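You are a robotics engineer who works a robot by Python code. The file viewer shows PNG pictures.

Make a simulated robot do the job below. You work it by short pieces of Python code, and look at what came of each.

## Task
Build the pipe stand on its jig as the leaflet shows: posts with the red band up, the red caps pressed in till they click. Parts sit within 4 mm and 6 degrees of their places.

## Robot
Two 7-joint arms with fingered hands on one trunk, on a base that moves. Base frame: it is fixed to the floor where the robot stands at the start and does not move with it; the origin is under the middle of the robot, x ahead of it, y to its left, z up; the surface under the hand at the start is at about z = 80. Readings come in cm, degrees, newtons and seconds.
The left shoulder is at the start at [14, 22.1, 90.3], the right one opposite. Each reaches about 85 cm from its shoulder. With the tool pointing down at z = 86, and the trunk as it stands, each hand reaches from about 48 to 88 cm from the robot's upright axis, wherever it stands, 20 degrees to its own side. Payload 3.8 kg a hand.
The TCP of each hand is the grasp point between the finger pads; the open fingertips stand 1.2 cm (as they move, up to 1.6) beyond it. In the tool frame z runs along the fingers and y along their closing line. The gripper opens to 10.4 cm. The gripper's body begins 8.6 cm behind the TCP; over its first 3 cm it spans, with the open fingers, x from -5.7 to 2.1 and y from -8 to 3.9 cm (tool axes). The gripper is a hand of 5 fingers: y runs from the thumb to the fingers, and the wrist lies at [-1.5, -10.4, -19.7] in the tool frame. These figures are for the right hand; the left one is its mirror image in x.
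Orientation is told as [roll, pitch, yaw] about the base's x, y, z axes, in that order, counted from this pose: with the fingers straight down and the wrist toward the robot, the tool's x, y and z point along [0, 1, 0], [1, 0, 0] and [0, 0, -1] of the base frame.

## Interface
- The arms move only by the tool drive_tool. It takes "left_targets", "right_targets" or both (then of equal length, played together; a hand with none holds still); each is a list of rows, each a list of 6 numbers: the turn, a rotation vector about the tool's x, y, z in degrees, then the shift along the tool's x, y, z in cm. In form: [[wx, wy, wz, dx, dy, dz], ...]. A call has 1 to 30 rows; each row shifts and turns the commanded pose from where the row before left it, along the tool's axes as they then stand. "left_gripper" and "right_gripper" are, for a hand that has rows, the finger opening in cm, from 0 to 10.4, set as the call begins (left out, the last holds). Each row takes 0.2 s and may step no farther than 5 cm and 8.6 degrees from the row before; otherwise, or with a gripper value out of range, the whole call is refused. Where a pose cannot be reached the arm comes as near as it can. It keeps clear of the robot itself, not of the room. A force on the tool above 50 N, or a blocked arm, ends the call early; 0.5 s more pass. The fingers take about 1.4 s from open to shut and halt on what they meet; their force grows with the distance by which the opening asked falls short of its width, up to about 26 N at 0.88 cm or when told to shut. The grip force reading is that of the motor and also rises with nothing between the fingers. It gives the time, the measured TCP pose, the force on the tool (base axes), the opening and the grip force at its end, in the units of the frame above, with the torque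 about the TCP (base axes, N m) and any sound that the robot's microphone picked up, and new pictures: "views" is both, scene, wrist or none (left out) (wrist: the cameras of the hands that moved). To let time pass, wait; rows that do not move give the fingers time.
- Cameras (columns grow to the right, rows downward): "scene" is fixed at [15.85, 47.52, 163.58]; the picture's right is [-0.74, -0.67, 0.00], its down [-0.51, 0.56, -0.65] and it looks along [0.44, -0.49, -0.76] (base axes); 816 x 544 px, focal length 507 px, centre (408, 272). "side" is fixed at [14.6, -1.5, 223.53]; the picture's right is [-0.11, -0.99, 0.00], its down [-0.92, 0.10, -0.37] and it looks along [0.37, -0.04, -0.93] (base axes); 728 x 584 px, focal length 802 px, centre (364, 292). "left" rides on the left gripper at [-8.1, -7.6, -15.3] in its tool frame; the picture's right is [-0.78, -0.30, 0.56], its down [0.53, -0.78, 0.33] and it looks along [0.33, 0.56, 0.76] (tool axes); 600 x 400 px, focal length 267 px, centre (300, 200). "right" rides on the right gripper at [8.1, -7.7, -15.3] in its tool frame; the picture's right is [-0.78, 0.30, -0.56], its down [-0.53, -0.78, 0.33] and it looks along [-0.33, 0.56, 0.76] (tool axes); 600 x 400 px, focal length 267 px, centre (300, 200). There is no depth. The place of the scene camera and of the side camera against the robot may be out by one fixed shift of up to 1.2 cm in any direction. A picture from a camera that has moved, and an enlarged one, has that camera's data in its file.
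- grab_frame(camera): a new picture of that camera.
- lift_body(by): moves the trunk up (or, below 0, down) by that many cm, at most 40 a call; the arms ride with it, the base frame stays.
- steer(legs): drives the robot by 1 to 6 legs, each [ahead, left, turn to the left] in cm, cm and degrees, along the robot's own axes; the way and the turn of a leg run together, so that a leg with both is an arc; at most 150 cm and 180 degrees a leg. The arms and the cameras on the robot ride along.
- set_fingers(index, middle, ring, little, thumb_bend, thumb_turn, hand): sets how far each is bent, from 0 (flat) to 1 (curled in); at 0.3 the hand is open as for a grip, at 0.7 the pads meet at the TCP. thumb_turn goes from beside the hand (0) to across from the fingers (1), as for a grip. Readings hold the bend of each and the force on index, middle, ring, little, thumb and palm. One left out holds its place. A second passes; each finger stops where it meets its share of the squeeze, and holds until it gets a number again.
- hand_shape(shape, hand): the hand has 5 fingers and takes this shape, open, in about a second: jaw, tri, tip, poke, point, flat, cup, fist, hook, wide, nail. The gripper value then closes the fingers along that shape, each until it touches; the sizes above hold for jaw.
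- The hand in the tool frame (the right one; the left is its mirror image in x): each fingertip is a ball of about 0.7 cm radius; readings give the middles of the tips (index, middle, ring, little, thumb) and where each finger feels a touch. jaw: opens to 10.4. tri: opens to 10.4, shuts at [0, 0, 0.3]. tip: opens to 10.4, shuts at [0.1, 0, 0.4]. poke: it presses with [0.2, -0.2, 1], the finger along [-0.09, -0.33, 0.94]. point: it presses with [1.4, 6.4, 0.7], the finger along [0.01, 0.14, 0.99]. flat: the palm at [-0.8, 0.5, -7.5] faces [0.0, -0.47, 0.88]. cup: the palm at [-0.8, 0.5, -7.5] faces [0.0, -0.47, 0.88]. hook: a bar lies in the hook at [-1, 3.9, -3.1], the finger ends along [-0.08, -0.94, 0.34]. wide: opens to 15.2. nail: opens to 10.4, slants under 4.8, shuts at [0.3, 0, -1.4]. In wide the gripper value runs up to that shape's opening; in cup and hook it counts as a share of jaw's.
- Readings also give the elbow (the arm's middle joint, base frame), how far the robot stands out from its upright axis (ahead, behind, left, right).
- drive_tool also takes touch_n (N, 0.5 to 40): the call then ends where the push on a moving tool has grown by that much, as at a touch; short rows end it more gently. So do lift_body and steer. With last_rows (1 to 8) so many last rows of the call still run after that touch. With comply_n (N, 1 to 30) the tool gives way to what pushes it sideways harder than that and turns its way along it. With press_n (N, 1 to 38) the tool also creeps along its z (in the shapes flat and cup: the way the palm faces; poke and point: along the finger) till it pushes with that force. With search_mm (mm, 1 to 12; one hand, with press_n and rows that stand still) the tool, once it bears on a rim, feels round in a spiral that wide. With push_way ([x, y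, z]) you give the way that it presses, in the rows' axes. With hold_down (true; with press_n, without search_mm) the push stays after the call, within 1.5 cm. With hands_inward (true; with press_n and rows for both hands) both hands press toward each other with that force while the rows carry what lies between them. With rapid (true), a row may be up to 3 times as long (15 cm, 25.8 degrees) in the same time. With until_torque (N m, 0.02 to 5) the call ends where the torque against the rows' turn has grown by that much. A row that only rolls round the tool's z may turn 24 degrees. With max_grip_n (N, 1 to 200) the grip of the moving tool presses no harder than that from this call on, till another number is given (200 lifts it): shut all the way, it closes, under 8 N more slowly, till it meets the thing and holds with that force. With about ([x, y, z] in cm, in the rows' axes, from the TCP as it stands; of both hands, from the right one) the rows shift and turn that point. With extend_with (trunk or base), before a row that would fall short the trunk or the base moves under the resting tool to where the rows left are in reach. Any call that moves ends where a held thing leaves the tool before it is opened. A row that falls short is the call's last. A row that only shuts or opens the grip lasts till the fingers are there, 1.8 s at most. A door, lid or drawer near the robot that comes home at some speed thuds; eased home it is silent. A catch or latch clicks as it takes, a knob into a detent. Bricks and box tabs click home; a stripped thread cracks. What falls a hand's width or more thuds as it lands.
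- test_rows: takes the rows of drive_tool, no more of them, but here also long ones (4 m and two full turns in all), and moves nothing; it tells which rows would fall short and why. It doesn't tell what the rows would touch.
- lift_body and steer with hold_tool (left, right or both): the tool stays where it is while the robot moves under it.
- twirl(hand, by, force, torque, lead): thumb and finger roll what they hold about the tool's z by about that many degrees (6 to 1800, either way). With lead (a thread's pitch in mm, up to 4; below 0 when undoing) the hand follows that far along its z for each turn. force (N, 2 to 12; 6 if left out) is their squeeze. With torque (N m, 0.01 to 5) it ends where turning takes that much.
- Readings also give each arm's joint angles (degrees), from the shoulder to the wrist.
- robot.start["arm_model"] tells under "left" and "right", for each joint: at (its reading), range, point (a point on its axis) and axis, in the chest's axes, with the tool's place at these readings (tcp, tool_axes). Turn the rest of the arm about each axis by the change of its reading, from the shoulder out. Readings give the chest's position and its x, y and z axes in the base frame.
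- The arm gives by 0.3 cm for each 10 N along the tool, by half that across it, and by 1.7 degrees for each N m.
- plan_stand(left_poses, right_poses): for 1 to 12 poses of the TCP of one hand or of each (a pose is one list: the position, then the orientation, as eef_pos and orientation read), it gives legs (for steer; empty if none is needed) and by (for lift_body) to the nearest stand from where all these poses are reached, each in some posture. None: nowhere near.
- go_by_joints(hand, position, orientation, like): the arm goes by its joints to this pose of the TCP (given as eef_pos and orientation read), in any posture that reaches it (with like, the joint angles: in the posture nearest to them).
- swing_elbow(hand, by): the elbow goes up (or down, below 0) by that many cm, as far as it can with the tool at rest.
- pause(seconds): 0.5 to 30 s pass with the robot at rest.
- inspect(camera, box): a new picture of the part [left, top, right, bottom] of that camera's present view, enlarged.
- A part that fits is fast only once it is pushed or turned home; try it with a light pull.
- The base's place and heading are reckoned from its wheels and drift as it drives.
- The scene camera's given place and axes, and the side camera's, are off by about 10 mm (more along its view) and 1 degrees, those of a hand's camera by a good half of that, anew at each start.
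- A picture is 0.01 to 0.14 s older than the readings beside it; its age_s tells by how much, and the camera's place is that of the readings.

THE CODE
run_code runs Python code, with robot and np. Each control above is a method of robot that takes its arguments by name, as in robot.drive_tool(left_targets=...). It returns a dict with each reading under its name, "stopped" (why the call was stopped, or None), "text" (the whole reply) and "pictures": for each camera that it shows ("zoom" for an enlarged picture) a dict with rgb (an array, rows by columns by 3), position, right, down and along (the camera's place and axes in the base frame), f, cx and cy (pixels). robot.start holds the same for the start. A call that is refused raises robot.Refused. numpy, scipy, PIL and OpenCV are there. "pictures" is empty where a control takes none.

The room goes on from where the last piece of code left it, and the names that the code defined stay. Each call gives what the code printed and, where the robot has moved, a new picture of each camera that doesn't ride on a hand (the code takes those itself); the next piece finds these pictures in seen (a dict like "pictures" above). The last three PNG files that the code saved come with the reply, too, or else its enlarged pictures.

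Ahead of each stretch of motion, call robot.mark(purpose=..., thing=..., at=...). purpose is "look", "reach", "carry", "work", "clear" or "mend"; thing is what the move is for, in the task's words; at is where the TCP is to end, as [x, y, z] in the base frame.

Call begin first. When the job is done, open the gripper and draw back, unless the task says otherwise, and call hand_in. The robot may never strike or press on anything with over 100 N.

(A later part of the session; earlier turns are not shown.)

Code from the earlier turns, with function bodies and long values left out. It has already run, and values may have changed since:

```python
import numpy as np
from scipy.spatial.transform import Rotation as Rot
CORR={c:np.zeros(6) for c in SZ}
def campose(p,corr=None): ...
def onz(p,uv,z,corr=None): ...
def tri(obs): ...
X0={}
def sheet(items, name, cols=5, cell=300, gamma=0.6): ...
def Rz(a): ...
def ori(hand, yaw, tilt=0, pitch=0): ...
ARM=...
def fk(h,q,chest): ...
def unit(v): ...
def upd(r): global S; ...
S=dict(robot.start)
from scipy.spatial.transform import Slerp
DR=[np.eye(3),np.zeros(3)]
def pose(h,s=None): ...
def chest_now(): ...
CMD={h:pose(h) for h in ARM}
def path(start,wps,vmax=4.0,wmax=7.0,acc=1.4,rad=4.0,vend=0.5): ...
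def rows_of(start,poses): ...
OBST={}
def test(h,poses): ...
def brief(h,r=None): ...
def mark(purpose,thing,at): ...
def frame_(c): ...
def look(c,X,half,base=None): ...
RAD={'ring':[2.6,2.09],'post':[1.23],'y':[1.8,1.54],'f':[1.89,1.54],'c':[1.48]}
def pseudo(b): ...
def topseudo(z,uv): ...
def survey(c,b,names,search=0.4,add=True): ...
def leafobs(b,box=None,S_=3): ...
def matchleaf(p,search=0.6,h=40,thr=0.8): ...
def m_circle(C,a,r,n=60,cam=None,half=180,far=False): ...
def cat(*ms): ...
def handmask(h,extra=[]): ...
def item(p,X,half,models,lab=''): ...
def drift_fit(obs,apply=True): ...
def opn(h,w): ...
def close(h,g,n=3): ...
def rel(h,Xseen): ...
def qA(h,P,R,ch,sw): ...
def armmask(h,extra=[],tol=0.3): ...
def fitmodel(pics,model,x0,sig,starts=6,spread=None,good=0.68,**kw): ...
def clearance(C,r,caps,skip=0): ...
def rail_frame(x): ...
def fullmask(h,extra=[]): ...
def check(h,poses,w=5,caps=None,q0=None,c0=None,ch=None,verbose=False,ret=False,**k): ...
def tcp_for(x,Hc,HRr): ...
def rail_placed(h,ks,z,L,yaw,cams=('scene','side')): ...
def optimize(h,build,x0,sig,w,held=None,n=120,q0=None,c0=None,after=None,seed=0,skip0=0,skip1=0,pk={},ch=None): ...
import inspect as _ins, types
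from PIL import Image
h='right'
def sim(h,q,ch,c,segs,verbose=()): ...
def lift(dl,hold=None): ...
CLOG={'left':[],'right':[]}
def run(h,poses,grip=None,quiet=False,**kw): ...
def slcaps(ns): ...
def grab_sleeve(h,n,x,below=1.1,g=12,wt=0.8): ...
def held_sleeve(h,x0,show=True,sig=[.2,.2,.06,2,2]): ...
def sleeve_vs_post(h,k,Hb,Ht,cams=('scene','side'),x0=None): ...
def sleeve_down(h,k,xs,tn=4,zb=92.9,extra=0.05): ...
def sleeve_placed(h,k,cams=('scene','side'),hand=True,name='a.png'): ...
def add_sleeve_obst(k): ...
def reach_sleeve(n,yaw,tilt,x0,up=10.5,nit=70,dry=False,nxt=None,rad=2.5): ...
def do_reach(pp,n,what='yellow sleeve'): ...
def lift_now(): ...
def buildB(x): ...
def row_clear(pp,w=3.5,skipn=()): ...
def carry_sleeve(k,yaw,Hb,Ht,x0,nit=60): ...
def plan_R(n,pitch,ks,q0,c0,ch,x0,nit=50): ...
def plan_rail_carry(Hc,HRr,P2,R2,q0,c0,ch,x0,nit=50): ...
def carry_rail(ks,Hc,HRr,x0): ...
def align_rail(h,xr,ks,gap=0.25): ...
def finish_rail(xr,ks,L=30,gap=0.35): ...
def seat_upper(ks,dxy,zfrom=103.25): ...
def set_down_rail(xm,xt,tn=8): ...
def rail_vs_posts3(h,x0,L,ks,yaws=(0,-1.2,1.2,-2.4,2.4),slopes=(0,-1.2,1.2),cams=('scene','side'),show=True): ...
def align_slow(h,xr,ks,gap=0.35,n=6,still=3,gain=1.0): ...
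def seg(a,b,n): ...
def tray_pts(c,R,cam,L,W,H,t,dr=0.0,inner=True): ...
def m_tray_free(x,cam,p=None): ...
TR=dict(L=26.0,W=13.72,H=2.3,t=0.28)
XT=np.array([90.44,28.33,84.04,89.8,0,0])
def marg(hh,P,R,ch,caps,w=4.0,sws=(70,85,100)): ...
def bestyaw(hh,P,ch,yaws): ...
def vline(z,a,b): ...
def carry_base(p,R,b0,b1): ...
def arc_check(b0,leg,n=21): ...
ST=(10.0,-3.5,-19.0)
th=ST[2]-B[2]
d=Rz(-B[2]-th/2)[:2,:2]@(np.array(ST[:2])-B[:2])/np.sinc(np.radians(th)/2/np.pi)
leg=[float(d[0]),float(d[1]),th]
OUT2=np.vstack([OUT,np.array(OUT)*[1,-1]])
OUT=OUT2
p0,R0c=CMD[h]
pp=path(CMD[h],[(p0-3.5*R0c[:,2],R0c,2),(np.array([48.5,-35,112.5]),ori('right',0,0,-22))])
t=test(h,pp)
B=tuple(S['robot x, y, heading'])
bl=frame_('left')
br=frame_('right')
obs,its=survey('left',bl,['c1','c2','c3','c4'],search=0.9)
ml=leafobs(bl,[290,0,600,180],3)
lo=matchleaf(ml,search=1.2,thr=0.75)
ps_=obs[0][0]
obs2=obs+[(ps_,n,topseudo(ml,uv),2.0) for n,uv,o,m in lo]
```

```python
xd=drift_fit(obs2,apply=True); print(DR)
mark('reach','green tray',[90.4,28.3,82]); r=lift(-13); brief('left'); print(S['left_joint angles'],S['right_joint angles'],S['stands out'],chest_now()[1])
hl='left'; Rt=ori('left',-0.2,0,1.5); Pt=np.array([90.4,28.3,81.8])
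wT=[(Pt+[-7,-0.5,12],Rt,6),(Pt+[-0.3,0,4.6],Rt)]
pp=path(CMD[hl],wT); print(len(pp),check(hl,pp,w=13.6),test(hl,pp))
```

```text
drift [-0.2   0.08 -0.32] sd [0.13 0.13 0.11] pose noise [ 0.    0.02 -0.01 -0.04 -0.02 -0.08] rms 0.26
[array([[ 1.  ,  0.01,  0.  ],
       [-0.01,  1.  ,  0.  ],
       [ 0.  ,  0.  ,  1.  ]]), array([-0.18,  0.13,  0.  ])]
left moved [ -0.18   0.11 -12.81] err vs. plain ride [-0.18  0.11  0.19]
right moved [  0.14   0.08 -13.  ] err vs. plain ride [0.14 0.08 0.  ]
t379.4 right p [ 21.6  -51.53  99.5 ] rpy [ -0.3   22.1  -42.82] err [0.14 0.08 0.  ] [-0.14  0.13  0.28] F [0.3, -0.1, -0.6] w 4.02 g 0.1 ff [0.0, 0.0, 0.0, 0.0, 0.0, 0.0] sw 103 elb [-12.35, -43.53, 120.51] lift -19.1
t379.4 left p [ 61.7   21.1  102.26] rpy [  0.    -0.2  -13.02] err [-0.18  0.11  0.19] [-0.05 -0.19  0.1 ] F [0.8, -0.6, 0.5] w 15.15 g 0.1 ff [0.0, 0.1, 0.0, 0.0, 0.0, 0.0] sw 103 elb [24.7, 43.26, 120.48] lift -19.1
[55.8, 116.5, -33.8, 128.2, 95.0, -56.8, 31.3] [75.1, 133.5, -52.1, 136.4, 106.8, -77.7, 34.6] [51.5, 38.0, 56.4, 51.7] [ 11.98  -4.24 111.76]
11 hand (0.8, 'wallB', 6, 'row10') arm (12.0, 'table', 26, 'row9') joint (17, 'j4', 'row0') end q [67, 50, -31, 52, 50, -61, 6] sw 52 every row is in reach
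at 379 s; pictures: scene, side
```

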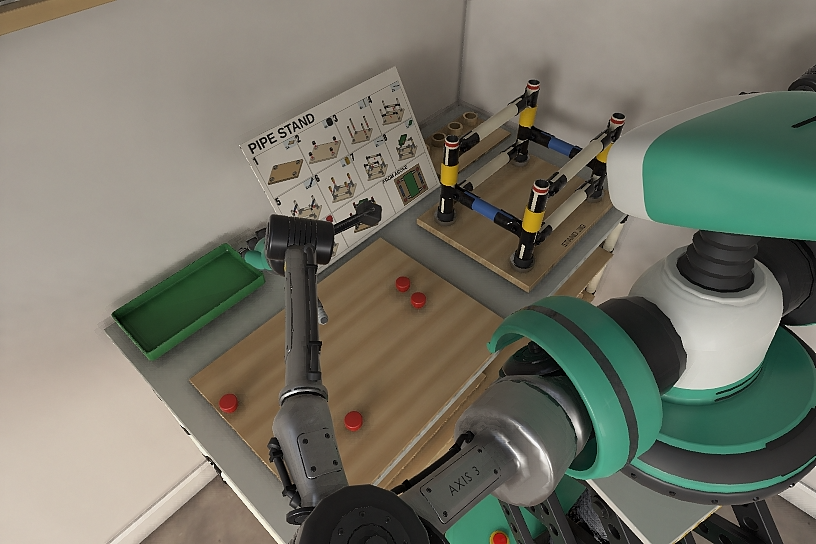

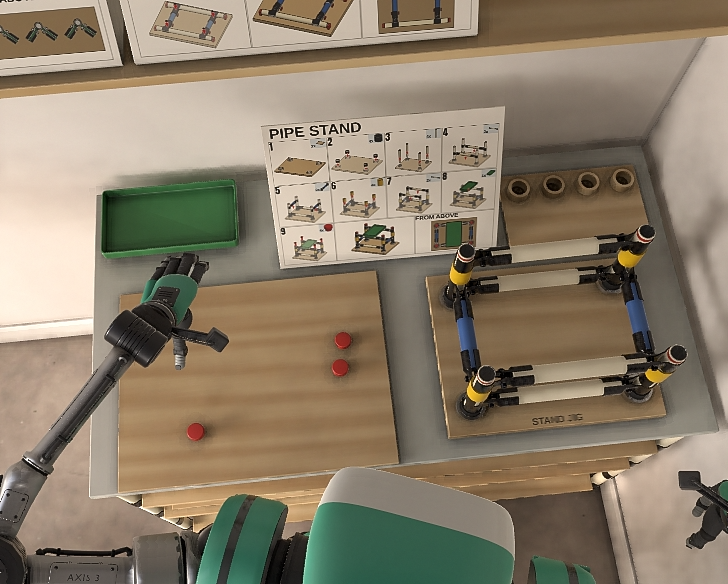

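```python
h=hl='left'
tips_=np.array(S['left_fingertips']); print(tips_)
def tray_grasp(xT,tips_,tilt=12,dyaw=-4,pitch=0.0,depth=1.05):
    R=ori('left',xT[3]-90+dyaw,tilt,pitch); F=rail_frame(xT); W=tips_@R.T@F    # u (along), v (toward the robot), w (up)
    far=W[:4,1].max()+0.7; near=W[4,1]-0.7; c=np.array([W[4,0],(far+near)/2,W[[0,4],2].mean()+depth])
    print('gap',round(near-far-TR['W'],2),'tips from the rim centre',(W-c).round(2).tolist()); return xT[:3]-F@c,R
Pt,Rt=tray_grasp(XT,tips_); print(Pt)
wT=[(Pt+[-7,-0.5,11.5],Rt,6),(Pt+[-0.15,0,3.8],Rt)]
pp=path(CMD[hl],wT); s_,q=check(hl,pp,w=13.6,ret=True); t=test(hl,pp); print(len(pp),s_,t)
R2=Rz(-90)@Rt; off=Rz(-90)@(Pt-XT[:3]); C2=np.array([57.78,-39.05,103.65])
sim(hl,q,chest_now(),pp[-1],[('down',[(Pt,Rt)],13.6),('carry',[(Pt+[-1,0,4],Rt,2),(np.array([68,12,104]),Rz(-35)@Rt,8),(C2+off+[0,14,7],Rz(-85)@Rt,8),(C2+off+[0,0,6],R2,3),(C2+off+[0,0,2.2],R2)],13.6),('place',[(C2+off,R2)],13.6)])
if 'every row' in t:
    mark('reach','green tray',pp[-1][0]); r=run(hl,pp)
```

```text
[[-0.64  8.16 -1.36]
 [ 1.03  8.34 -1.32]
 [ 2.77  8.41 -1.65]
 [ 4.59  7.76 -3.82]
 [-0.02 -8.46 -1.46]]
gap 1.41 tips from the rim centre [[-1.79, -8.27, -1.03], [-0.18, -8.56, -1.42], [1.58, -8.76, -1.46], [3.86, -8.26, 0.28], [0.0, 8.26, -1.07]]
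[90.59 27.46 81.54]
11 hand (0.2, 'wallB', 7, 'row10') arm (12.9, 'table', 26, 'row8') joint (18, 'j4', 'row0') end q [73, 47, -33, 36, 67, -60, -9] sw 50 every row is in reach
   down 3 hand (0.1, 'wallB', 7, 'row2') arm (10.9, 'table', 21, 'row2') joint (27, 'j4', 'row2') end q [73, 44, -32, 29, 68, -55, -13] sw 49
   carry 26 hand (0.4, 'wallB', 7, 'row0') arm (12.1, 'table', 21, 'row0') joint (3, 'j2', 'row23') end q [102, -18, -51, 29, 85, -83, -28] sw 53
   place 2 hand (5.2, 'upF', 8, 'row1') arm (11.9, 'PFL', 21, 'row1') joint (6, 'j2', 'row0') end q [98, -16, -53, 33, 84, -81, -27] sw 52
t382.4 left p [90.21 27.33 85.41] rpy [-12.    -0.3   -4.32] err [-0.23 -0.12  0.07] [-0.02 -0.3  -0.12] F [-0.6, -0.2, 0.0] w 15.15 g 0.0 ff [0.0, 0.1, 0.0, 0.0, 0.0, 0.0] sw 49 elb [47.78, 29.05, 103.63] lift -19.1
   > left joints allow a turn about the tool's z of: [10.0, -60.0]
at 382 s; pictures: scene, side
```

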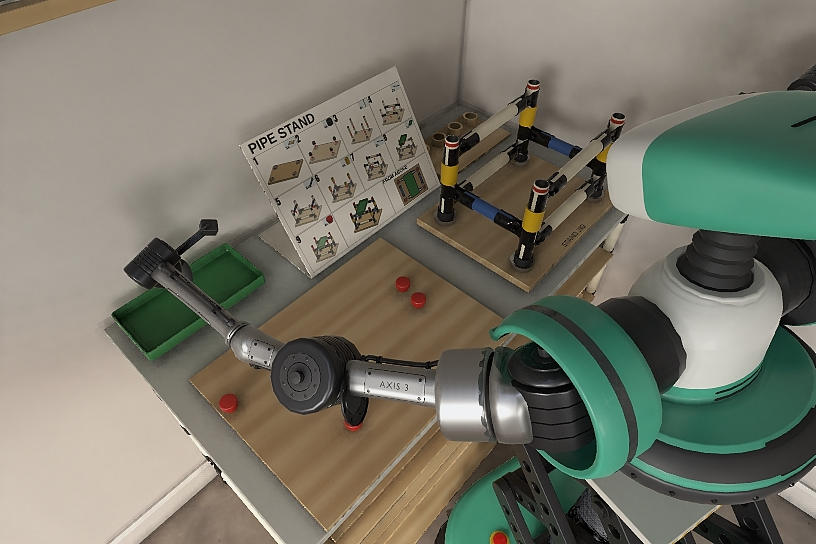

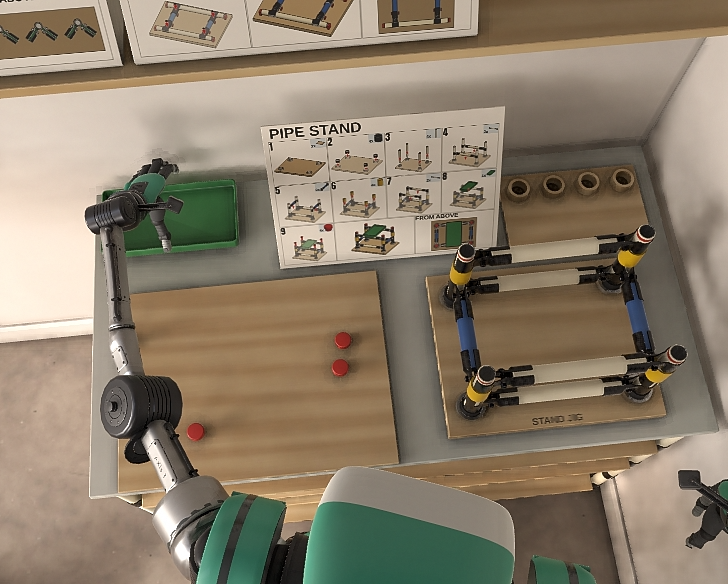

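```python
def m_tray(x,cam,p=None): return tray_pts(x[:3],rail_frame(x),cam,TR['L'],TR['W'],TR['H'],TR['t'],0.0)
def hand_occ(hh):
    p,R=pose(hh); T=np.array(S[hh+'_fingertips']); sg=1 if hh=='right' else -1
    kn=np.array([[1.0*sg,2.8,-7],[-0.9*sg,2.8,-7],[-2.8*sg,2.6,-7.2],[-4.5*sg,2.2,-7.6],[0,-4.5,-9]]); o=[]
    for a,b_ in zip(T,kn): o+=[(p+R@(a+(b_-a)*f),1.0+0.9*f) for f in np.linspace(0,1,8)]
    return o
def tray_pics(c,x,b=None):
    u=rail_frame(x)[:,0]; out=[]
    for X in (x[:3]+u*7.5,x[:3]-u*7.5):
        z=look(c,X,10,b)
        if z is not None: z['at']=X; out.append(z)
    if b is not None and len(out)<2: b['at']=x[:3]; out.append(b)
    return out
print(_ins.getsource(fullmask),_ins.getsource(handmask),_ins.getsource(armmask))
b=frame_(hl); ps=tray_pics(hl,XT,b)
x,inf=fitmodel(ps,m_tray,XT,[.3,.3,.12,.5,.2,.2],mask=armmask(hl,hand_occ(hl)),searches=(0.5,0.3,0.15,0.08),starts=5,good=0.8); print(x,x-XT,inf)
sheet([item(q,q['at'],10,[(m_tray,x)],q['cam']) for q in ps],'a.png',cols=2,cell=700,gamma=0.55); xTs=x
def longtest(hh,poses): return robot.test_rows(**{hh+'_targets':rows_of(CMD[hh],poses)})['text'].split('\n')[0]
print(longtest(hl,[(Pt,Rt),(Pt+[-1,0,4],Rt),(np.array([68,12,104]),Rz(-35)@Rt),(C2+off+[0,14,6.5],Rz(-85)@Rt),(C2+off+[0,0,5.5],R2),(C2+off,R2)]))
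```

```text
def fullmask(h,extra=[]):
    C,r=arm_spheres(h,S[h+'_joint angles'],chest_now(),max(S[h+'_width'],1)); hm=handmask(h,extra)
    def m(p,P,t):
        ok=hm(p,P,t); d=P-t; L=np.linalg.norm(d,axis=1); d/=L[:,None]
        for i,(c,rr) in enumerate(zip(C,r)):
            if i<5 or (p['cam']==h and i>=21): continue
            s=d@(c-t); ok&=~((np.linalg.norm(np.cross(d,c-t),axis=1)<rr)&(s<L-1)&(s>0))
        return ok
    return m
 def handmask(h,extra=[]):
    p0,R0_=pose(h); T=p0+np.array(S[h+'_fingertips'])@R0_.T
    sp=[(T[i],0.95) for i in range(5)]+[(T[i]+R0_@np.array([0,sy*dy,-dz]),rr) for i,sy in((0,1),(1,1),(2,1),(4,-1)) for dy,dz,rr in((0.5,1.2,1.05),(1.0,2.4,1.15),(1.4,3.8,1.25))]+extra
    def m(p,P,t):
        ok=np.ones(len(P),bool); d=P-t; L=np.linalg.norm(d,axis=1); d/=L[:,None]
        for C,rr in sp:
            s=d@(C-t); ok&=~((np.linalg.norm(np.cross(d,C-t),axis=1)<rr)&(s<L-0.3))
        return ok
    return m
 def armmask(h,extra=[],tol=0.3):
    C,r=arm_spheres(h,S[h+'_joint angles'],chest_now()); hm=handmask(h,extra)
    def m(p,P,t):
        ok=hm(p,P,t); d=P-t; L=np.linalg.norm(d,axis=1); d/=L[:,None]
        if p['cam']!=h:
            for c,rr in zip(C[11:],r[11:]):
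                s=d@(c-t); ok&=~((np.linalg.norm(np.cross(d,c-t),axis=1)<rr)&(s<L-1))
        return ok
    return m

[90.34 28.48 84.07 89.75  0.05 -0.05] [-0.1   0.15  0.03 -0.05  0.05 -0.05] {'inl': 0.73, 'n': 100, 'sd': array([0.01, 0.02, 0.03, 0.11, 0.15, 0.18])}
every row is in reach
at 382 s; pictures: scene, side, a.png
```

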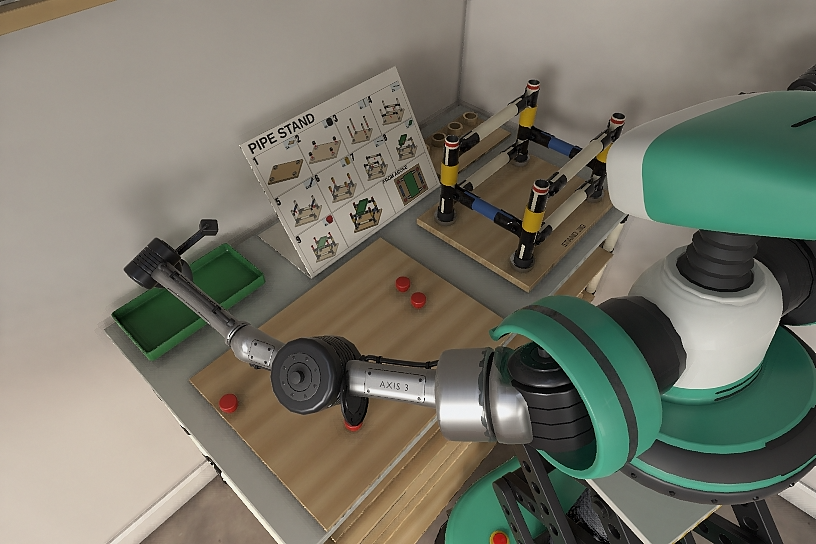

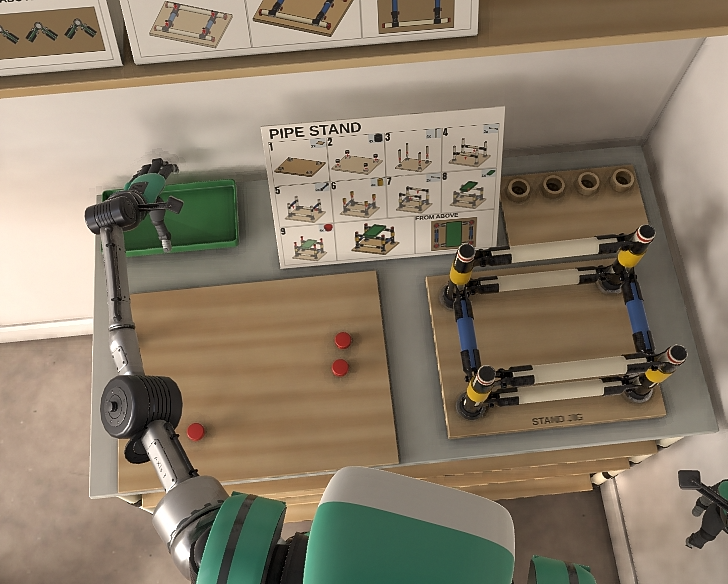

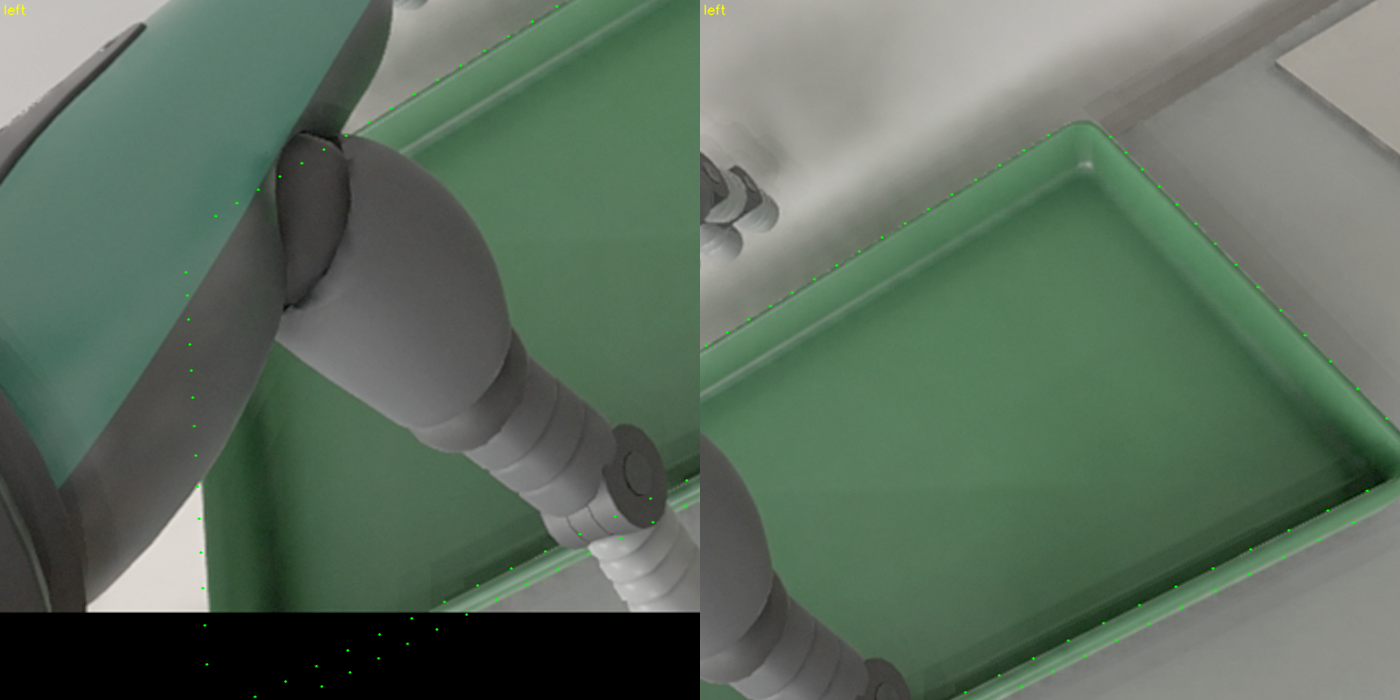

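```python
Pg,Rg=tray_grasp(np.r_[xTs[:4],0,0],tips_,depth=0.95); tg=0.7*rel(hl,Pg)+0.3*Pg+[-0.08,0,0]; tg[2]=Pg[2]-0.03; print(tg,CMD[hl][0])
p0=CMD[hl][0]; pp=[(p0+(tg-p0)*np.array([g,g,f]),Rg) for f,g in((0.1,0.6),(0.23,1),(0.36,1),(0.49,1),(0.62,1),(0.75,1),(0.88,1),(1,1))]
mark('reach','green tray',tg); r=run(hl,pp,grip=14.75,touch_n=3); print(S['left_fingertips'],S.get('left_touch'))
if not r['stopped']:
    close(hl,16); print(S['left_fingertips'],S.get('left_touch'))
    b=frame_(hl); ps=tray_pics(hl,xTs,b)
    x,inf=fitmodel(ps,m_tray,xTs,[.3,.3,.1,1,.5,.5],mask=armmask(hl,hand_occ(hl)),searches=(0.5,0.3,0.15,0.08),starts=5,good=0.8); print(x,x-xTs,inf)
    sheet([item(q,q['at'],10,[(m_tray,x)],q['cam']) for q in ps],'a.png',cols=2,cell=600,gamma=0.55)
    p,Rm=pose(hl); HTc,HTR=Rm.T@(x[:3]-p),Rm.T@rail_frame(x); print(HTc)
```

```text
gap 1.41 tips from the rim centre [[-1.79, -8.27, -0.93], [-0.18, -8.56, -1.32], [1.58, -8.76, -1.36], [3.86, -8.26, 0.38], [0.0, 8.26, -0.97]]
[90.57 27.69 81.64] [90.44 27.46 85.34]
t384.1 left p [90.5  27.57 83.64] rpy [-12.    -0.3   -4.32] err [0. 0. 0.] [0. 0. 0.] F [-0.2, 0.2, 0.5] w 14.79 g 0.0 ff [0.0, 0.0, 0.0, 0.0, 0.0, 0.1] sw 48 elb [47.86, 28.2, 103.51] lift -19.2
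   STOPPED: stopped in row 6 (left hand): the force on the tool changed by as much as was asked; the commanded pose now lies on the row's line, as far along as the tool got
   > left joints allow a turn about the tool's z of: [0.0, -60.0]
   > stopped in row 6 (left hand): the force on the tool changed by as much as was asked; the commanded pose now lies on the row's line, as far along as the tool got
[[-0.66, 7.94, -1.21], [1.15, 8.1, -1.06], [2.84, 8.06, -1.46], [4.56, 7.62, -3.5], [-0.02, -8.19, -1.32]] [[-0.74, 1.77, 0.46], [0.79, 1.59, 0.39], None, None, [-0.18, -1.84, 0.29]]
at 384 s; pictures: scene, side
```

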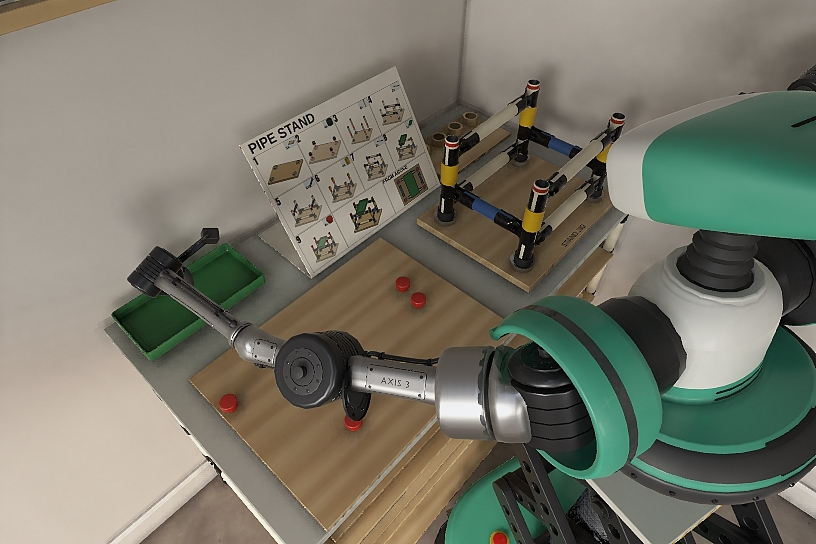

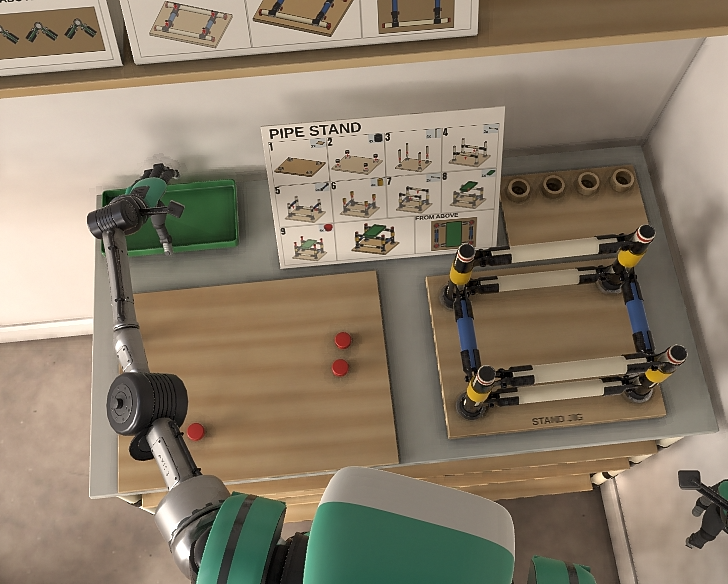

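```python
p,Rm=pose(hl); T=p+np.array(S['left_fingertips'])@Rm.T; print(T); b=frame_(hl); its=[]
def ballm(x,cam,p=None): return cat(*[m_circle(t_,unit(cam-t_),0.7,20) for t_ in T],m_tray(xTs,cam))
for c,X in (('side',T[4]),('side',T[1]),('scene',T[4]),('scene',T[1]),(hl,T[4]),(hl,T[1])):
    z=look(c,X,3.5,b if c==hl else None)
    if z is not None: its.append(item(z,X,3.2,[(ballm,0)],c))
sheet(its,'a.png',cols=3,cell=460,gamma=0.55)
ps=tray_pics(hl,xTs,b); x,inf=fitmodel(ps,m_tray,xTs,[.3,.3,.1,1,.2,.2],mask=armmask(hl,hand_occ(hl)),searches=(0.5,0.3,0.15,0.08),starts=5,good=0.8); print(x,inf['inl'])
```

```text
[[98.38 26.58 85.  ]
 [98.68 28.3  84.48]
 [98.77 30.04 84.52]
 [98.48 32.17 86.16]
 [82.35 28.44 84.89]]
[89.97 28.41 84.14 89.94  0.1  -0.11] 0.77
at 384 s; pictures: a.png
```

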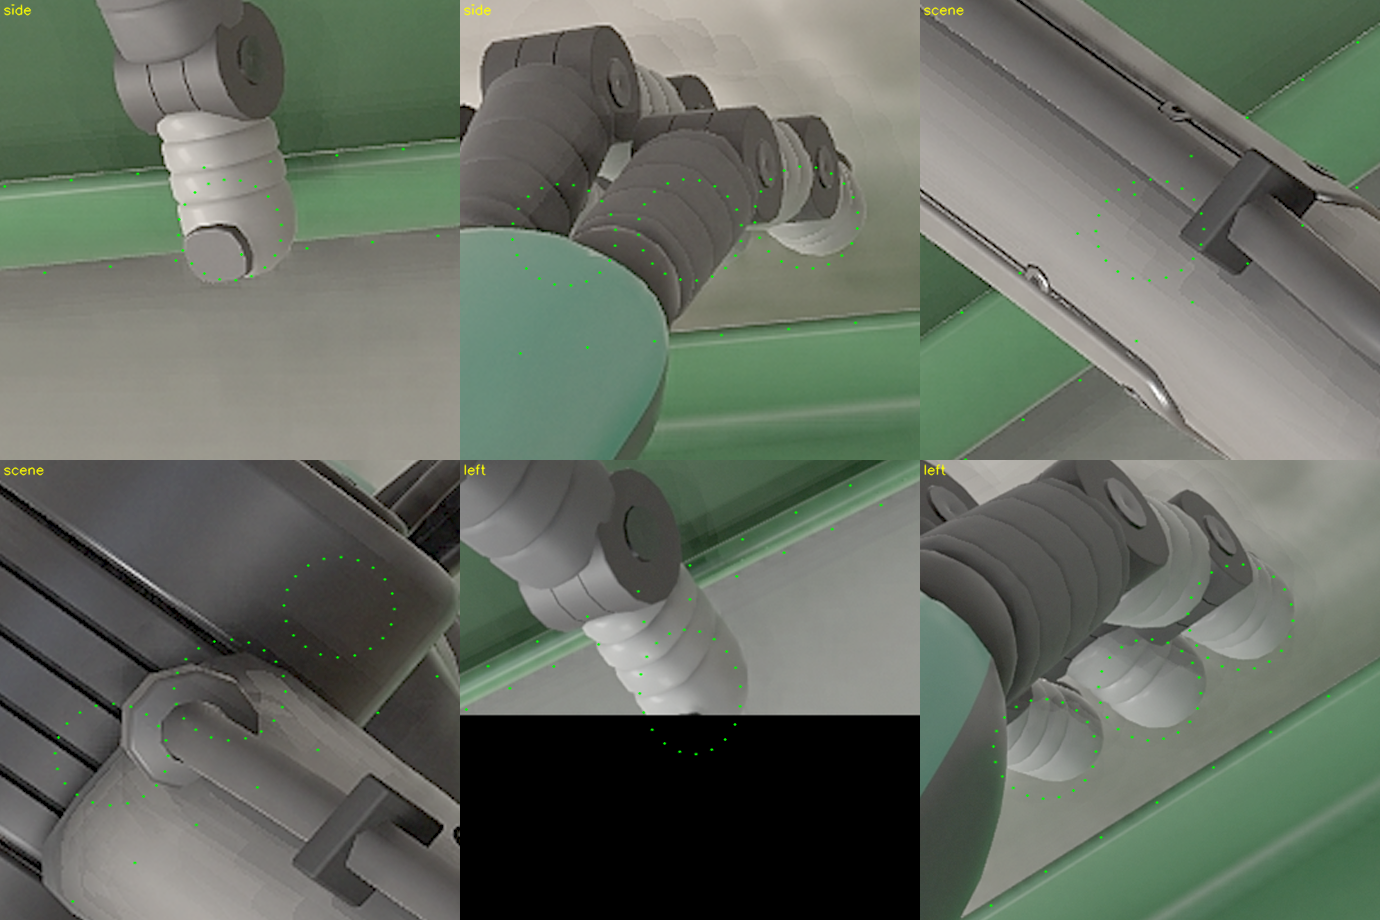

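```python
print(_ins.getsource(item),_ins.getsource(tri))
def cell_uv(it,xy,cell=460): return np.array(it[1])+(np.array(xy)-cell/2)*it[2]/(cell/2)
def inter(a,b):
    (p1,u1),(p2,u2)=a,b; A=[];bb=[]
    for p_,u_ in((p1,u1),(p2,u2)):
        t=campose(p_)[1]; d=unit(onz(p_,u_,0)-t); M_=np.eye(3)-np.outer(d,d); A.append(M_); bb.append(M_@t)
    X=np.linalg.lstsq(np.vstack(A),np.concatenate(bb),rcond=None)[0]; return X,np.linalg.norm(np.vstack(A)@X-np.concatenate(bb))
def onplane(p_,uv,P_,n_):
    t=campose(p_)[1]; d=unit(onz(p_,uv,0)-t); return t+d*((P_-t)@n_)/(d@n_)
xa=Rm[:,0]
for lab,it,xy,tip in (('thumb DIP side',its[0],(250,62),T[4]),('thumb DIP left',its[4],(177,73),T[4]),('index DIP side',its[1],(826-460,160),T[0]),('index PIP side',its[1],(766-460,162),T[0]),('index DIP left',its[5],(1219-920,535-460),T[0]),('index PIP left',its[5],(1124-920,503-460),T[0])):
    X=onplane(it[0],cell_uv(it,xy),tip-0.85*xa,xa); d=Rm.T@(X-tip); print(lab,d.round(2),'len %.1f'%np.hypot(d[1],d[2]),'angle from vertical %.0f'%np.degrees(np.arctan2(abs(d[1]),-d[2])))
for lab,a,b_,tip in (('thumb DIP',(its[0],(250,62)),(its[4],(177,73)),T[4]),('index DIP',(its[1],(366,160)),(its[5],(299,75)),T[0]),('index PIP',(its[1],(306,162)),(its[5],(204,43)),T[0])):
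    X,e=inter((a[0][0],cell_uv(*a)),(b_[0][0],cell_uv(*b_))); d=Rm.T@(X-tip); print('tri',lab,d.round(2),round(e,2),'angle %.0f'%np.degrees(np.arctan2(abs(d[1]),-d[2])))
print(S['left_bend'])
```

```text
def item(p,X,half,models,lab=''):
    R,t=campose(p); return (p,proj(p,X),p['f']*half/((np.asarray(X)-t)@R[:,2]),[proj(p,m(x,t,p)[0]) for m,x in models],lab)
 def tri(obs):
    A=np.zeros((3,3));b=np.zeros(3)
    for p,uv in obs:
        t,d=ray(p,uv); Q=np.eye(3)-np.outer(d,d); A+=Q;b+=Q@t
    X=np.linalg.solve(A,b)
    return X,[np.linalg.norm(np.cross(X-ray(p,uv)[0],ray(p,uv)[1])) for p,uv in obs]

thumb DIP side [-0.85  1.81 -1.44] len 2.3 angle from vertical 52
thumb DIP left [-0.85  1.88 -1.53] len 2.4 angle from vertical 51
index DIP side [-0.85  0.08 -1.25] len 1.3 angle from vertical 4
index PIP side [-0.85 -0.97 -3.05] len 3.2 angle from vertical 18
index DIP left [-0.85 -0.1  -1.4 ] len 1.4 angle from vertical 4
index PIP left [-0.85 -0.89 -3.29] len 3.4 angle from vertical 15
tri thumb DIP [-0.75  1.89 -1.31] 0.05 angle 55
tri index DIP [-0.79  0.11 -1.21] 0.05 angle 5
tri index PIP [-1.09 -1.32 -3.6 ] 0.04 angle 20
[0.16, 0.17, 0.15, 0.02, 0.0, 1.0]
at 384 s; pictures: none, as the robot has not moved
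```

```python
def wall_grasp(xT,pitch=23,zc=82.88,wall=None):
    F=rail_frame(np.r_[xT[:4],0,0]); R=ori('left',xT[3]-90,0,pitch)
    g=xT[:3]+F[:,1]*(TR['W']/2-TR['t']/2); g[2]=zc+(xT[2]-84.04)*0.5
    return g-R@np.array([0,0.0,0.35]),R
Pw,Rw=wall_grasp(xTs); print(Pw); hovw=Pw+[-0.6,0,4.4]
pp=path(CMD[hl],[(CMD[hl][0]+[-1.5,0,2.8],CMD[hl][1],2),(hovw,Rw)]); s_,q=check(hl,pp,w=13,ret=True); t=test(hl,pp); print(len(pp),s_,t)
R2=Rz(-90)@Rw; off=Rz(-90)@(Pw-xTs[:3])
sim(hl,q,chest_now(),pp[-1],[('down',[(Pw,Rw)],2),('carry',[(Pw+[-1,0,4],Rw,2),(np.array([64,14,104]),Rz(-35)@Rw,8),(C2+off+[0,14,7],Rz(-85)@Rw,8),(C2+off+[0,0,6],R2,3),(C2+off+[0,0,2.2],R2)],2),('place',[(C2+off,R2)],2)])
if 'every row' in t:
    mark('mend','green tray',Pw); r=run(hl,pp)
    if not r['stopped']:
        r=upd(robot.hand_shape(shape='tri',hand='left')); brief(hl,r); print(S['left_fingertips'])
        b=frame_(hl); F=rail_frame(xTs); Xn=xTs[:3]+F[:,1]*6.7
        ps=tray_pics(hl,xTs,b); z=look(hl,Xn-F[:,0]*5,5,b); z['at']=Xn-F[:,0]*5; ps.append(z)
        x,inf=fitmodel(ps,m_tray,xTs,[.3,.3,.1,.5,.2,.2],mask=armmask(hl,hand_occ(hl)),searches=(0.5,0.3,0.15,0.08),starts=6,good=0.85); print(x,inf['inl'])
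        sheet([item(q,q['at'],10 if i<len(ps)-1 else 4,[(m_tray,x)],q['cam']) for i,q in enumerate(ps)],'a.png',cols=3,cell=520,gamma=0.55)
```

```text
[83.48 28.51 83.22]
7 hand (0.8, 'wallB', 7, 'row0') arm (11.2, 'table', 26, 'row2') joint (36, 'j4', 'row0') end q [23, 81, -21, 95, 37, -34, 51] sw 87 every row is in reach
   down 3 hand (9.0, 'table', 0, 'row0') arm (9.0, 'table', 21, 'row2') joint (50, 'j4', 'row0') end q [24, 74, -22, 90, 32, -31, 51] sw 84
   carry 23 hand (3.8, 'PFL', 4, 'row22') arm (10.3, 'table', 21, 'row0') joint (0, 'j2', 'row10') end q [-44, 147, 57, 92, -11, 20, 129] sw 119
   place 2 hand (2.3, 'PFL', 4, 'row1') arm (14.0, 'PFL', 21, 'row1') joint (0, 'j2', 'row0') end q [-47, 146, 58, 93, -12, 18, 127] sw 118
t386.1 left p [82.89 28.31 87.58] rpy [  0.1  -22.4   -0.12] err [ 0.   -0.2  -0.04] [0.09 0.6  0.17] F [0.6, -0.3, -0.2] w 14.75 g 0.1 ff [0.0, 0.0, 0.0, 0.0, 0.0, 0.0] sw 86 elb [35.36, 41.63, 105.73] lift -19.2
   > left joints allow a turn about the tool's z of: [10.0, -160.0]
t387.0 left p [82.91 28.29 87.57] rpy [ -0.2  -22.8    0.08] err [ 0.02 -0.22 -0.05] [-0.18  0.2   0.25] F [-0.6, -0.3, 0.3] w 10.18 g 0.1 ff [0.0, 0.0, 0.0, 0.0, 0.0, 0.0] sw 87 elb [35.36, 41.63, 105.73] lift -19.2
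[[-0.93, 6.02, 0.19], [0.89, 6.16, 0.3], [2.6, -0.71, -5.2], [3.66, -0.95, -5.46], [-0.05, -6.13, 0.17]]
[90.21 28.63 84.16 89.96  0.03 -0.07] 0.85
at 387 s; pictures: scene, side, a.png
```

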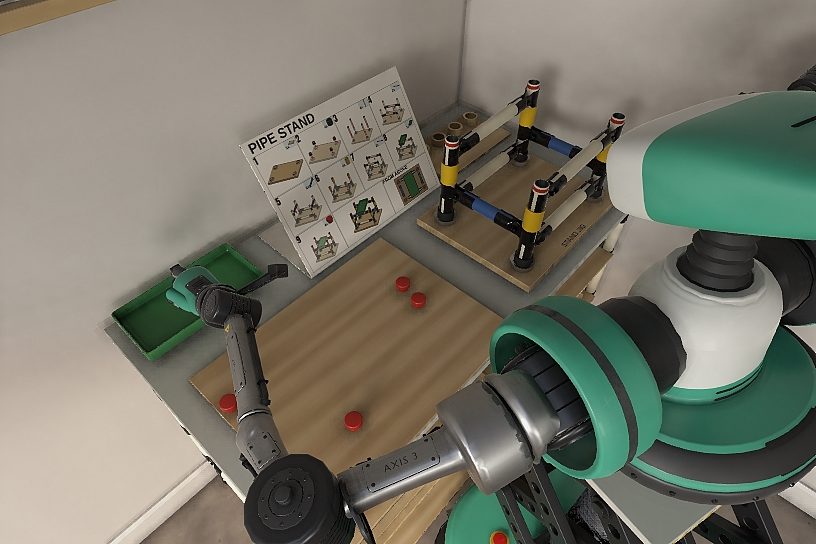

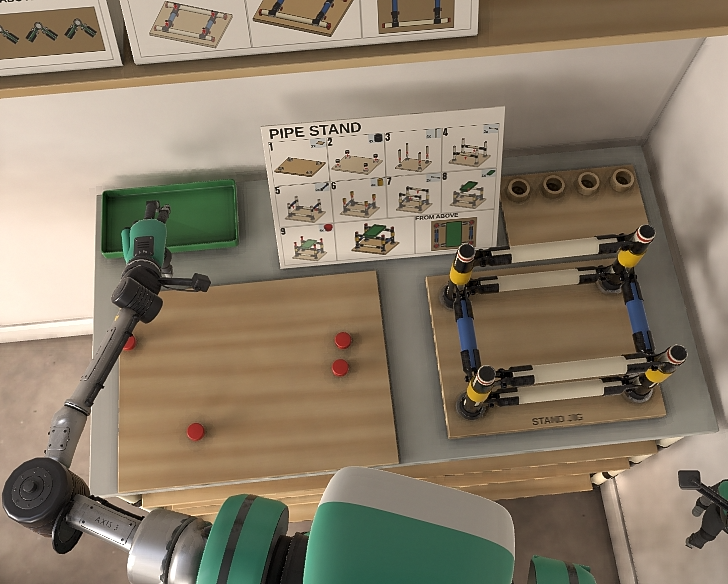

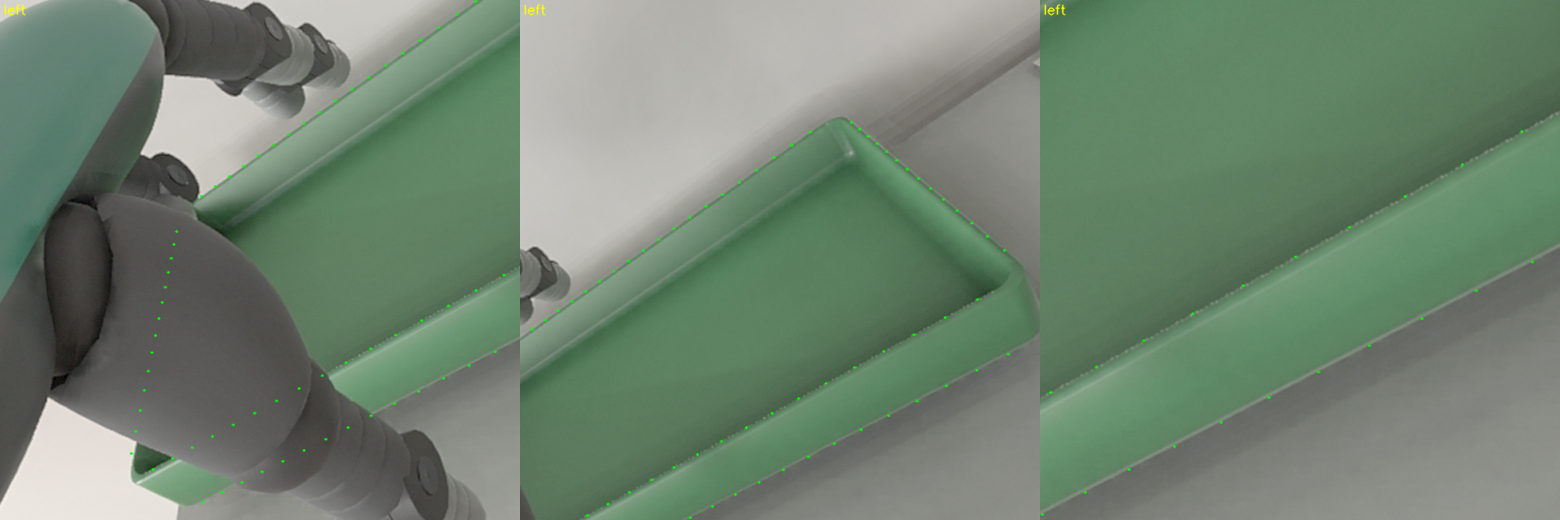

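```python
xTs=np.array([90.28,28.52,84.1,89.85,0,0]); Pw,Rw=wall_grasp(xTs); print(Pw,S['left_joint angles'])
HTc,HTR=Rw.T@(xTs[:3]-Pw),Rw.T@rail_frame(xTs)
gu,gv=np.meshgrid(np.linspace(-12.5,12.5,9),np.linspace(-6.4,6.4,5)); TPT=np.c_[gu.ravel(),gv.ravel(),np.full(45,-1.9)]
def held_tray_fn(HTc,HTR,m=0.0):
    def f(pr):
        p,R=pr; C=p+(HTc+TPT@HTR.T)@R.T; return clearance(C,np.full(45,2.0+m),OBST,skip=45)[0]
    return f
C2=np.array([57.78,-39.06,103.65]); XP=np.r_[C2,-0.15,0,0]
def plan_tray_carry(q0,c0,HTc,HTR,nit=70,gap=2.0):
    P,R=c0; P2,R2=tcp_for(XP+[0,0,gap,0,0,0],HTc,HTR); sl=Slerp([0,1],Rot.from_matrix(np.array([R,R2]))); f=lambda u: sl([np.clip(u/100,0,1)]).as_matrix()[0]
    def build(x): return [(P+[-1,0,4],R,2.5),(np.array(x[0:3]),f(x[3]),10),(P2+[x[4],x[5],4.5+abs(x[6])],f(x[7]),6),(P2+[0,0.5,3.5],R2,2),(P2,R2)]
    return optimize(hl,build,[68,12,104,45,1,13,0.5,98],[2,3,2,10,1.5,2,0.7,4],2.5,held=held_tray_fn(HTc,HTR),q0=q0,c0=c0,after=[(P2-[0,0,gap],R2)],skip0=3,skip1=4,n=nit,pk=dict(vmax=3.0,wmax=5,acc=0.7))
for sw in (None,60,45):
    q0=np.array(S['left_joint angles']) if sw is None else qA(hl,*CMD[hl],chest_now(),sw); print(sw,q0.round(),fk(hl,q0,chest_now())[2][3].round())
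    q,c=sim(hl,q0,chest_now(),CMD[hl],[('down',[(Pw,Rw)],2)]); plan_tray_carry(q,c,HTc,HTR,40)
```

```text
[83.42 28.54 83.23] [23.4, 80.0, -19.9, 94.9, 37.7, -34.4, 50.6]
None [ 23.  80. -20.  95.  38. -34.  51.] [ 35.  42. 106.]
   down 3 hand (9.0, 'table', 0, 'row0') arm (9.1, 'table', 21, 'row2') joint (50, 'j4', 'row0') end q [23, 74, -21, 91, 32, -32, 51] sw 83
from 131.9 [8.4, 10.0, 0.0, -0.9] to 14.2 [8.7, 10.0, 27.0, 1.2] [99.0, 9.4, 35.0, 99.0] len 116/102 [ 75.5  19.7 117.3 -25.3   1.3   0.5  -1.3 111.5] q [ 76.  11. -44.  89.  73. -67. -13.] sw 45
60 [ 195.  121. -175.   95.   36.  -45.   27.] [34. 39. 97.]
   down 3 hand (9.0, 'table', 0, 'row0') arm (8.9, 'table', 21, 'row2') joint (0, 'j3', 'row0') end q [128, 78, -145, 91, 17, -23, 91] sw 113
from 59.9 [9.0, 9.9, 0.0, -0.9] to 25.2 [7.1, 9.9, 0.0, 2.1] [99.0, 9.3, 35.0, 99.0] len 110/102 [ 69.2  20.9 110.4 -12.3   4.4   8.3  -0.9 110.6] q [ 121.   25. -103.   89.  129.  -28.  -24.] sw 107
45 [ 198.  132. -168.   95.   33.  -51.   16.] [34. 35. 92.]
   down 3 hand (9.0, 'table', 0, 'row0') arm (8.9, 'table', 21, 'row2') joint (0, 'j3', 'row0') end q [128, 78, -146, 91, 17, -23, 92] sw 113
from 60.6 [9.0, 9.9, 0.0, -0.9] to 25.9 [9.0, 9.9, 0.0, 2.0] [99.0, 9.3, 37.0, 99.0] len 111/102 [ 64.7  18.9 112.4 -12.5   0.3   8.8  -1.3 117.6] q [ 120.   25. -102.   89.  127.  -29.  -23.] sw 105
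at 387 s; pictures: none, as the robot has not moved
```

```python
from PIL import Image
ims=[]
for c in ['scene','side','left']:
    r=robot.grab_frame(camera=c); Image.fromarray(list(r['pictures'].values())[0]['rgb']).save(f'now_{c}.png')
print(robot.start['text'][:3000])
```

```text
t: 0.0
left_eef_pos: [60.24, 7.78, 107.05]
left_orientation: [0.0, 0.1, 0.0]
left_wrist_force: [0.0, 0.3, -0.2]
left_ft_torque: [0.0, -0.01, -0.01]
left_width: 10.36
left_grasp_force: 0.0
left_shape: jaw
left_bend: [0.3, 0.3, 0.3, 0.3, 0.3, 0.97]
left_finger forces: [0.1, 0.0, 0.0, 0.0, 0.1, 0.0]
left_fingertips: [[-0.65, 5.79, 0.29], [1.04, 5.85, 0.4], [2.78, 5.93, 0.04], [4.24, 5.7, -1.92], [-0.03, -5.92, 0.18]]
left_joint angles: [140.4, 19.3, -54.4, 75.5, 67.4, -115.2, 46.9]
left_elbow: [39.29, 29.74, 103.01]
right_eef_pos: [41.27, -26.0, 104.92]
right_orientation: [0.0, 0.1, -0.1]
right_wrist_force: [-0.4, 0.1, 0.0]
right_ft_torque: [0.0, 0.01, 0.0]
right_width: 10.35
right_grasp_force: 0.0
right_shape: jaw
right_bend: [0.3, 0.3, 0.3, 0.3, 0.3, 0.97]
right_finger forces: [0.0, 0.0, 0.1, 0.0, 0.1, 0.1]
right_fingertips: [[0.65, 5.78, 0.33], [-0.99, 5.91, 0.35], [-2.78, 5.86, 0.03], [-4.25, 5.69, -1.91], [0.04, -5.89, 0.14]]
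right_joint angles: [45.1, 119.2, 39.4, 114.7, 121.9, -92.8, 40.3]
right_elbow: [11.33, -46.72, 106.1]
trunk travel left (down, up): [-2.5, 43.1]
robot x, y, heading: [-0.04, 0.2, 0.0]
stands out: [67.8, 31.6, 37.5, 54.6]
chest position: [10.52, -0.06, 92.1]
chest axes: [[0.8861, 0.0, -0.4635], [0.0, 1.0, 0.0001], [0.4635, 0.0, 0.8861]]
at 387 s; pictures: now_scene.png, now_side.png, now_left.png
```

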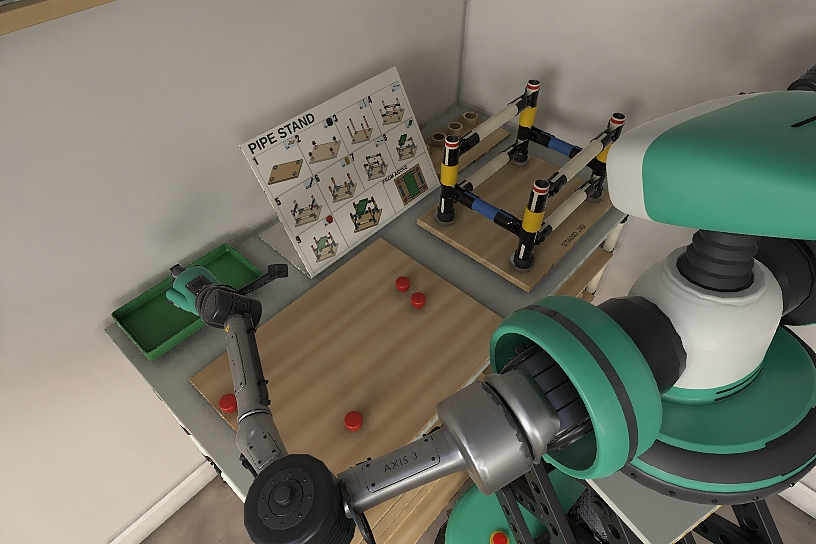

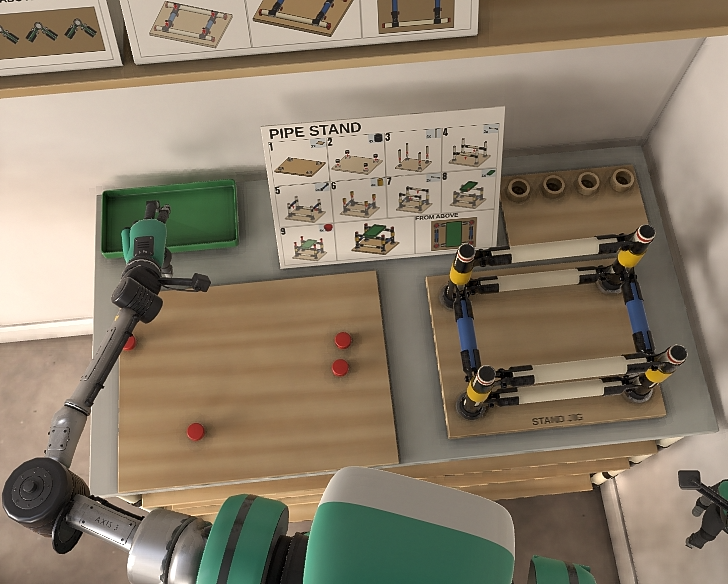

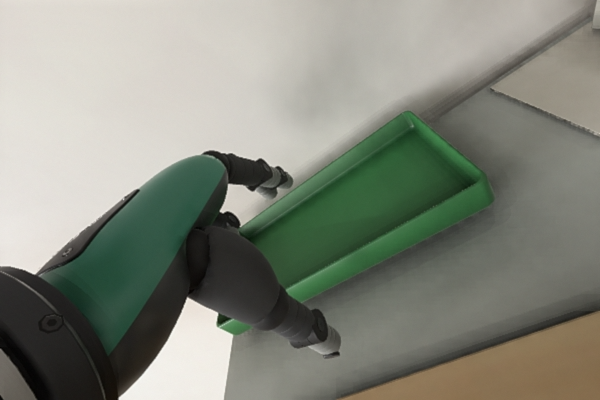

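```python
r=robot.inspect(camera='side',box=[330,170,510,275]); Image.fromarray(r['pictures']['zoom']['rgb']).save('a.png')
r=robot.inspect(camera='scene',box=[300,130,450,250]); Image.fromarray(r['pictures']['zoom']['rgb']).save('b.png')
print(ARM['left']['rng'], ARM['right']['rng'])
print({k:S[k] for k in S if k.startswith('left') or 'chest' in k or 'trunk' in k})
```

```text
[[ -66.  170.]
 [ -23.  147.]
 [-147.  147.]
 [   2.  144.]
 [-164.  164.]
 [-115.  115.]
 [-172.  172.]] [[ -66.  170.]
 [ -23.  147.]
 [-147.  147.]
 [   2.  144.]
 [-164.  164.]
 [-115.  115.]
 [-172.  172.]]
{'left_eef_pos': [82.93, 28.62, 87.57], 'left_orientation': [-0.2, -22.8, 0.4], 'left_wrist_force': [-0.6, -0.3, 0.3], 'left_ft_torque': [0.03, 0.0, 0.01], 'left_width': 10.18, 'left_grasp_force': 0.1, 'left_shape': 'tri', 'left_bend': [0.3, 0.29, 0.93, 0.91, 0.28, 0.97], 'left_finger forces': [0.0, 0.0, 0.0, 0.0, 0.0, 0.0], 'left_fingertips': [[-0.93, 6.02, 0.19], [0.89, 6.16, 0.3], [2.6, -0.71, -5.2], [3.66, -0.95, -5.46], [-0.05, -6.13, 0.17]], 'left_joint angles': [23.4, 80.0, -19.9, 94.9, 37.7, -34.4, 50.6], 'left_elbow': [35.36, 41.63, 105.73], 'trunk travel left (down, up)': [-19.2, 26.5], 'chest position': [12.27, -4.25, 111.77], 'chest axes': [[0.9379, -0.2946, -0.1829], [0.2997, 0.954, 0.0], [0.1745, -0.0548, 0.9831]], "left joints allow a turn about the tool's z of": [10.0, -160.0], 'left_mean force': [-0.03, -0.03, 0.0], 'left_touch': [[-0.74, 1.77, 0.46], [0.79, 1.59, 0.39], None, None, [-0.18, -1.84, 0.29]]}
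at 387 s; pictures: a.png, b.png
```

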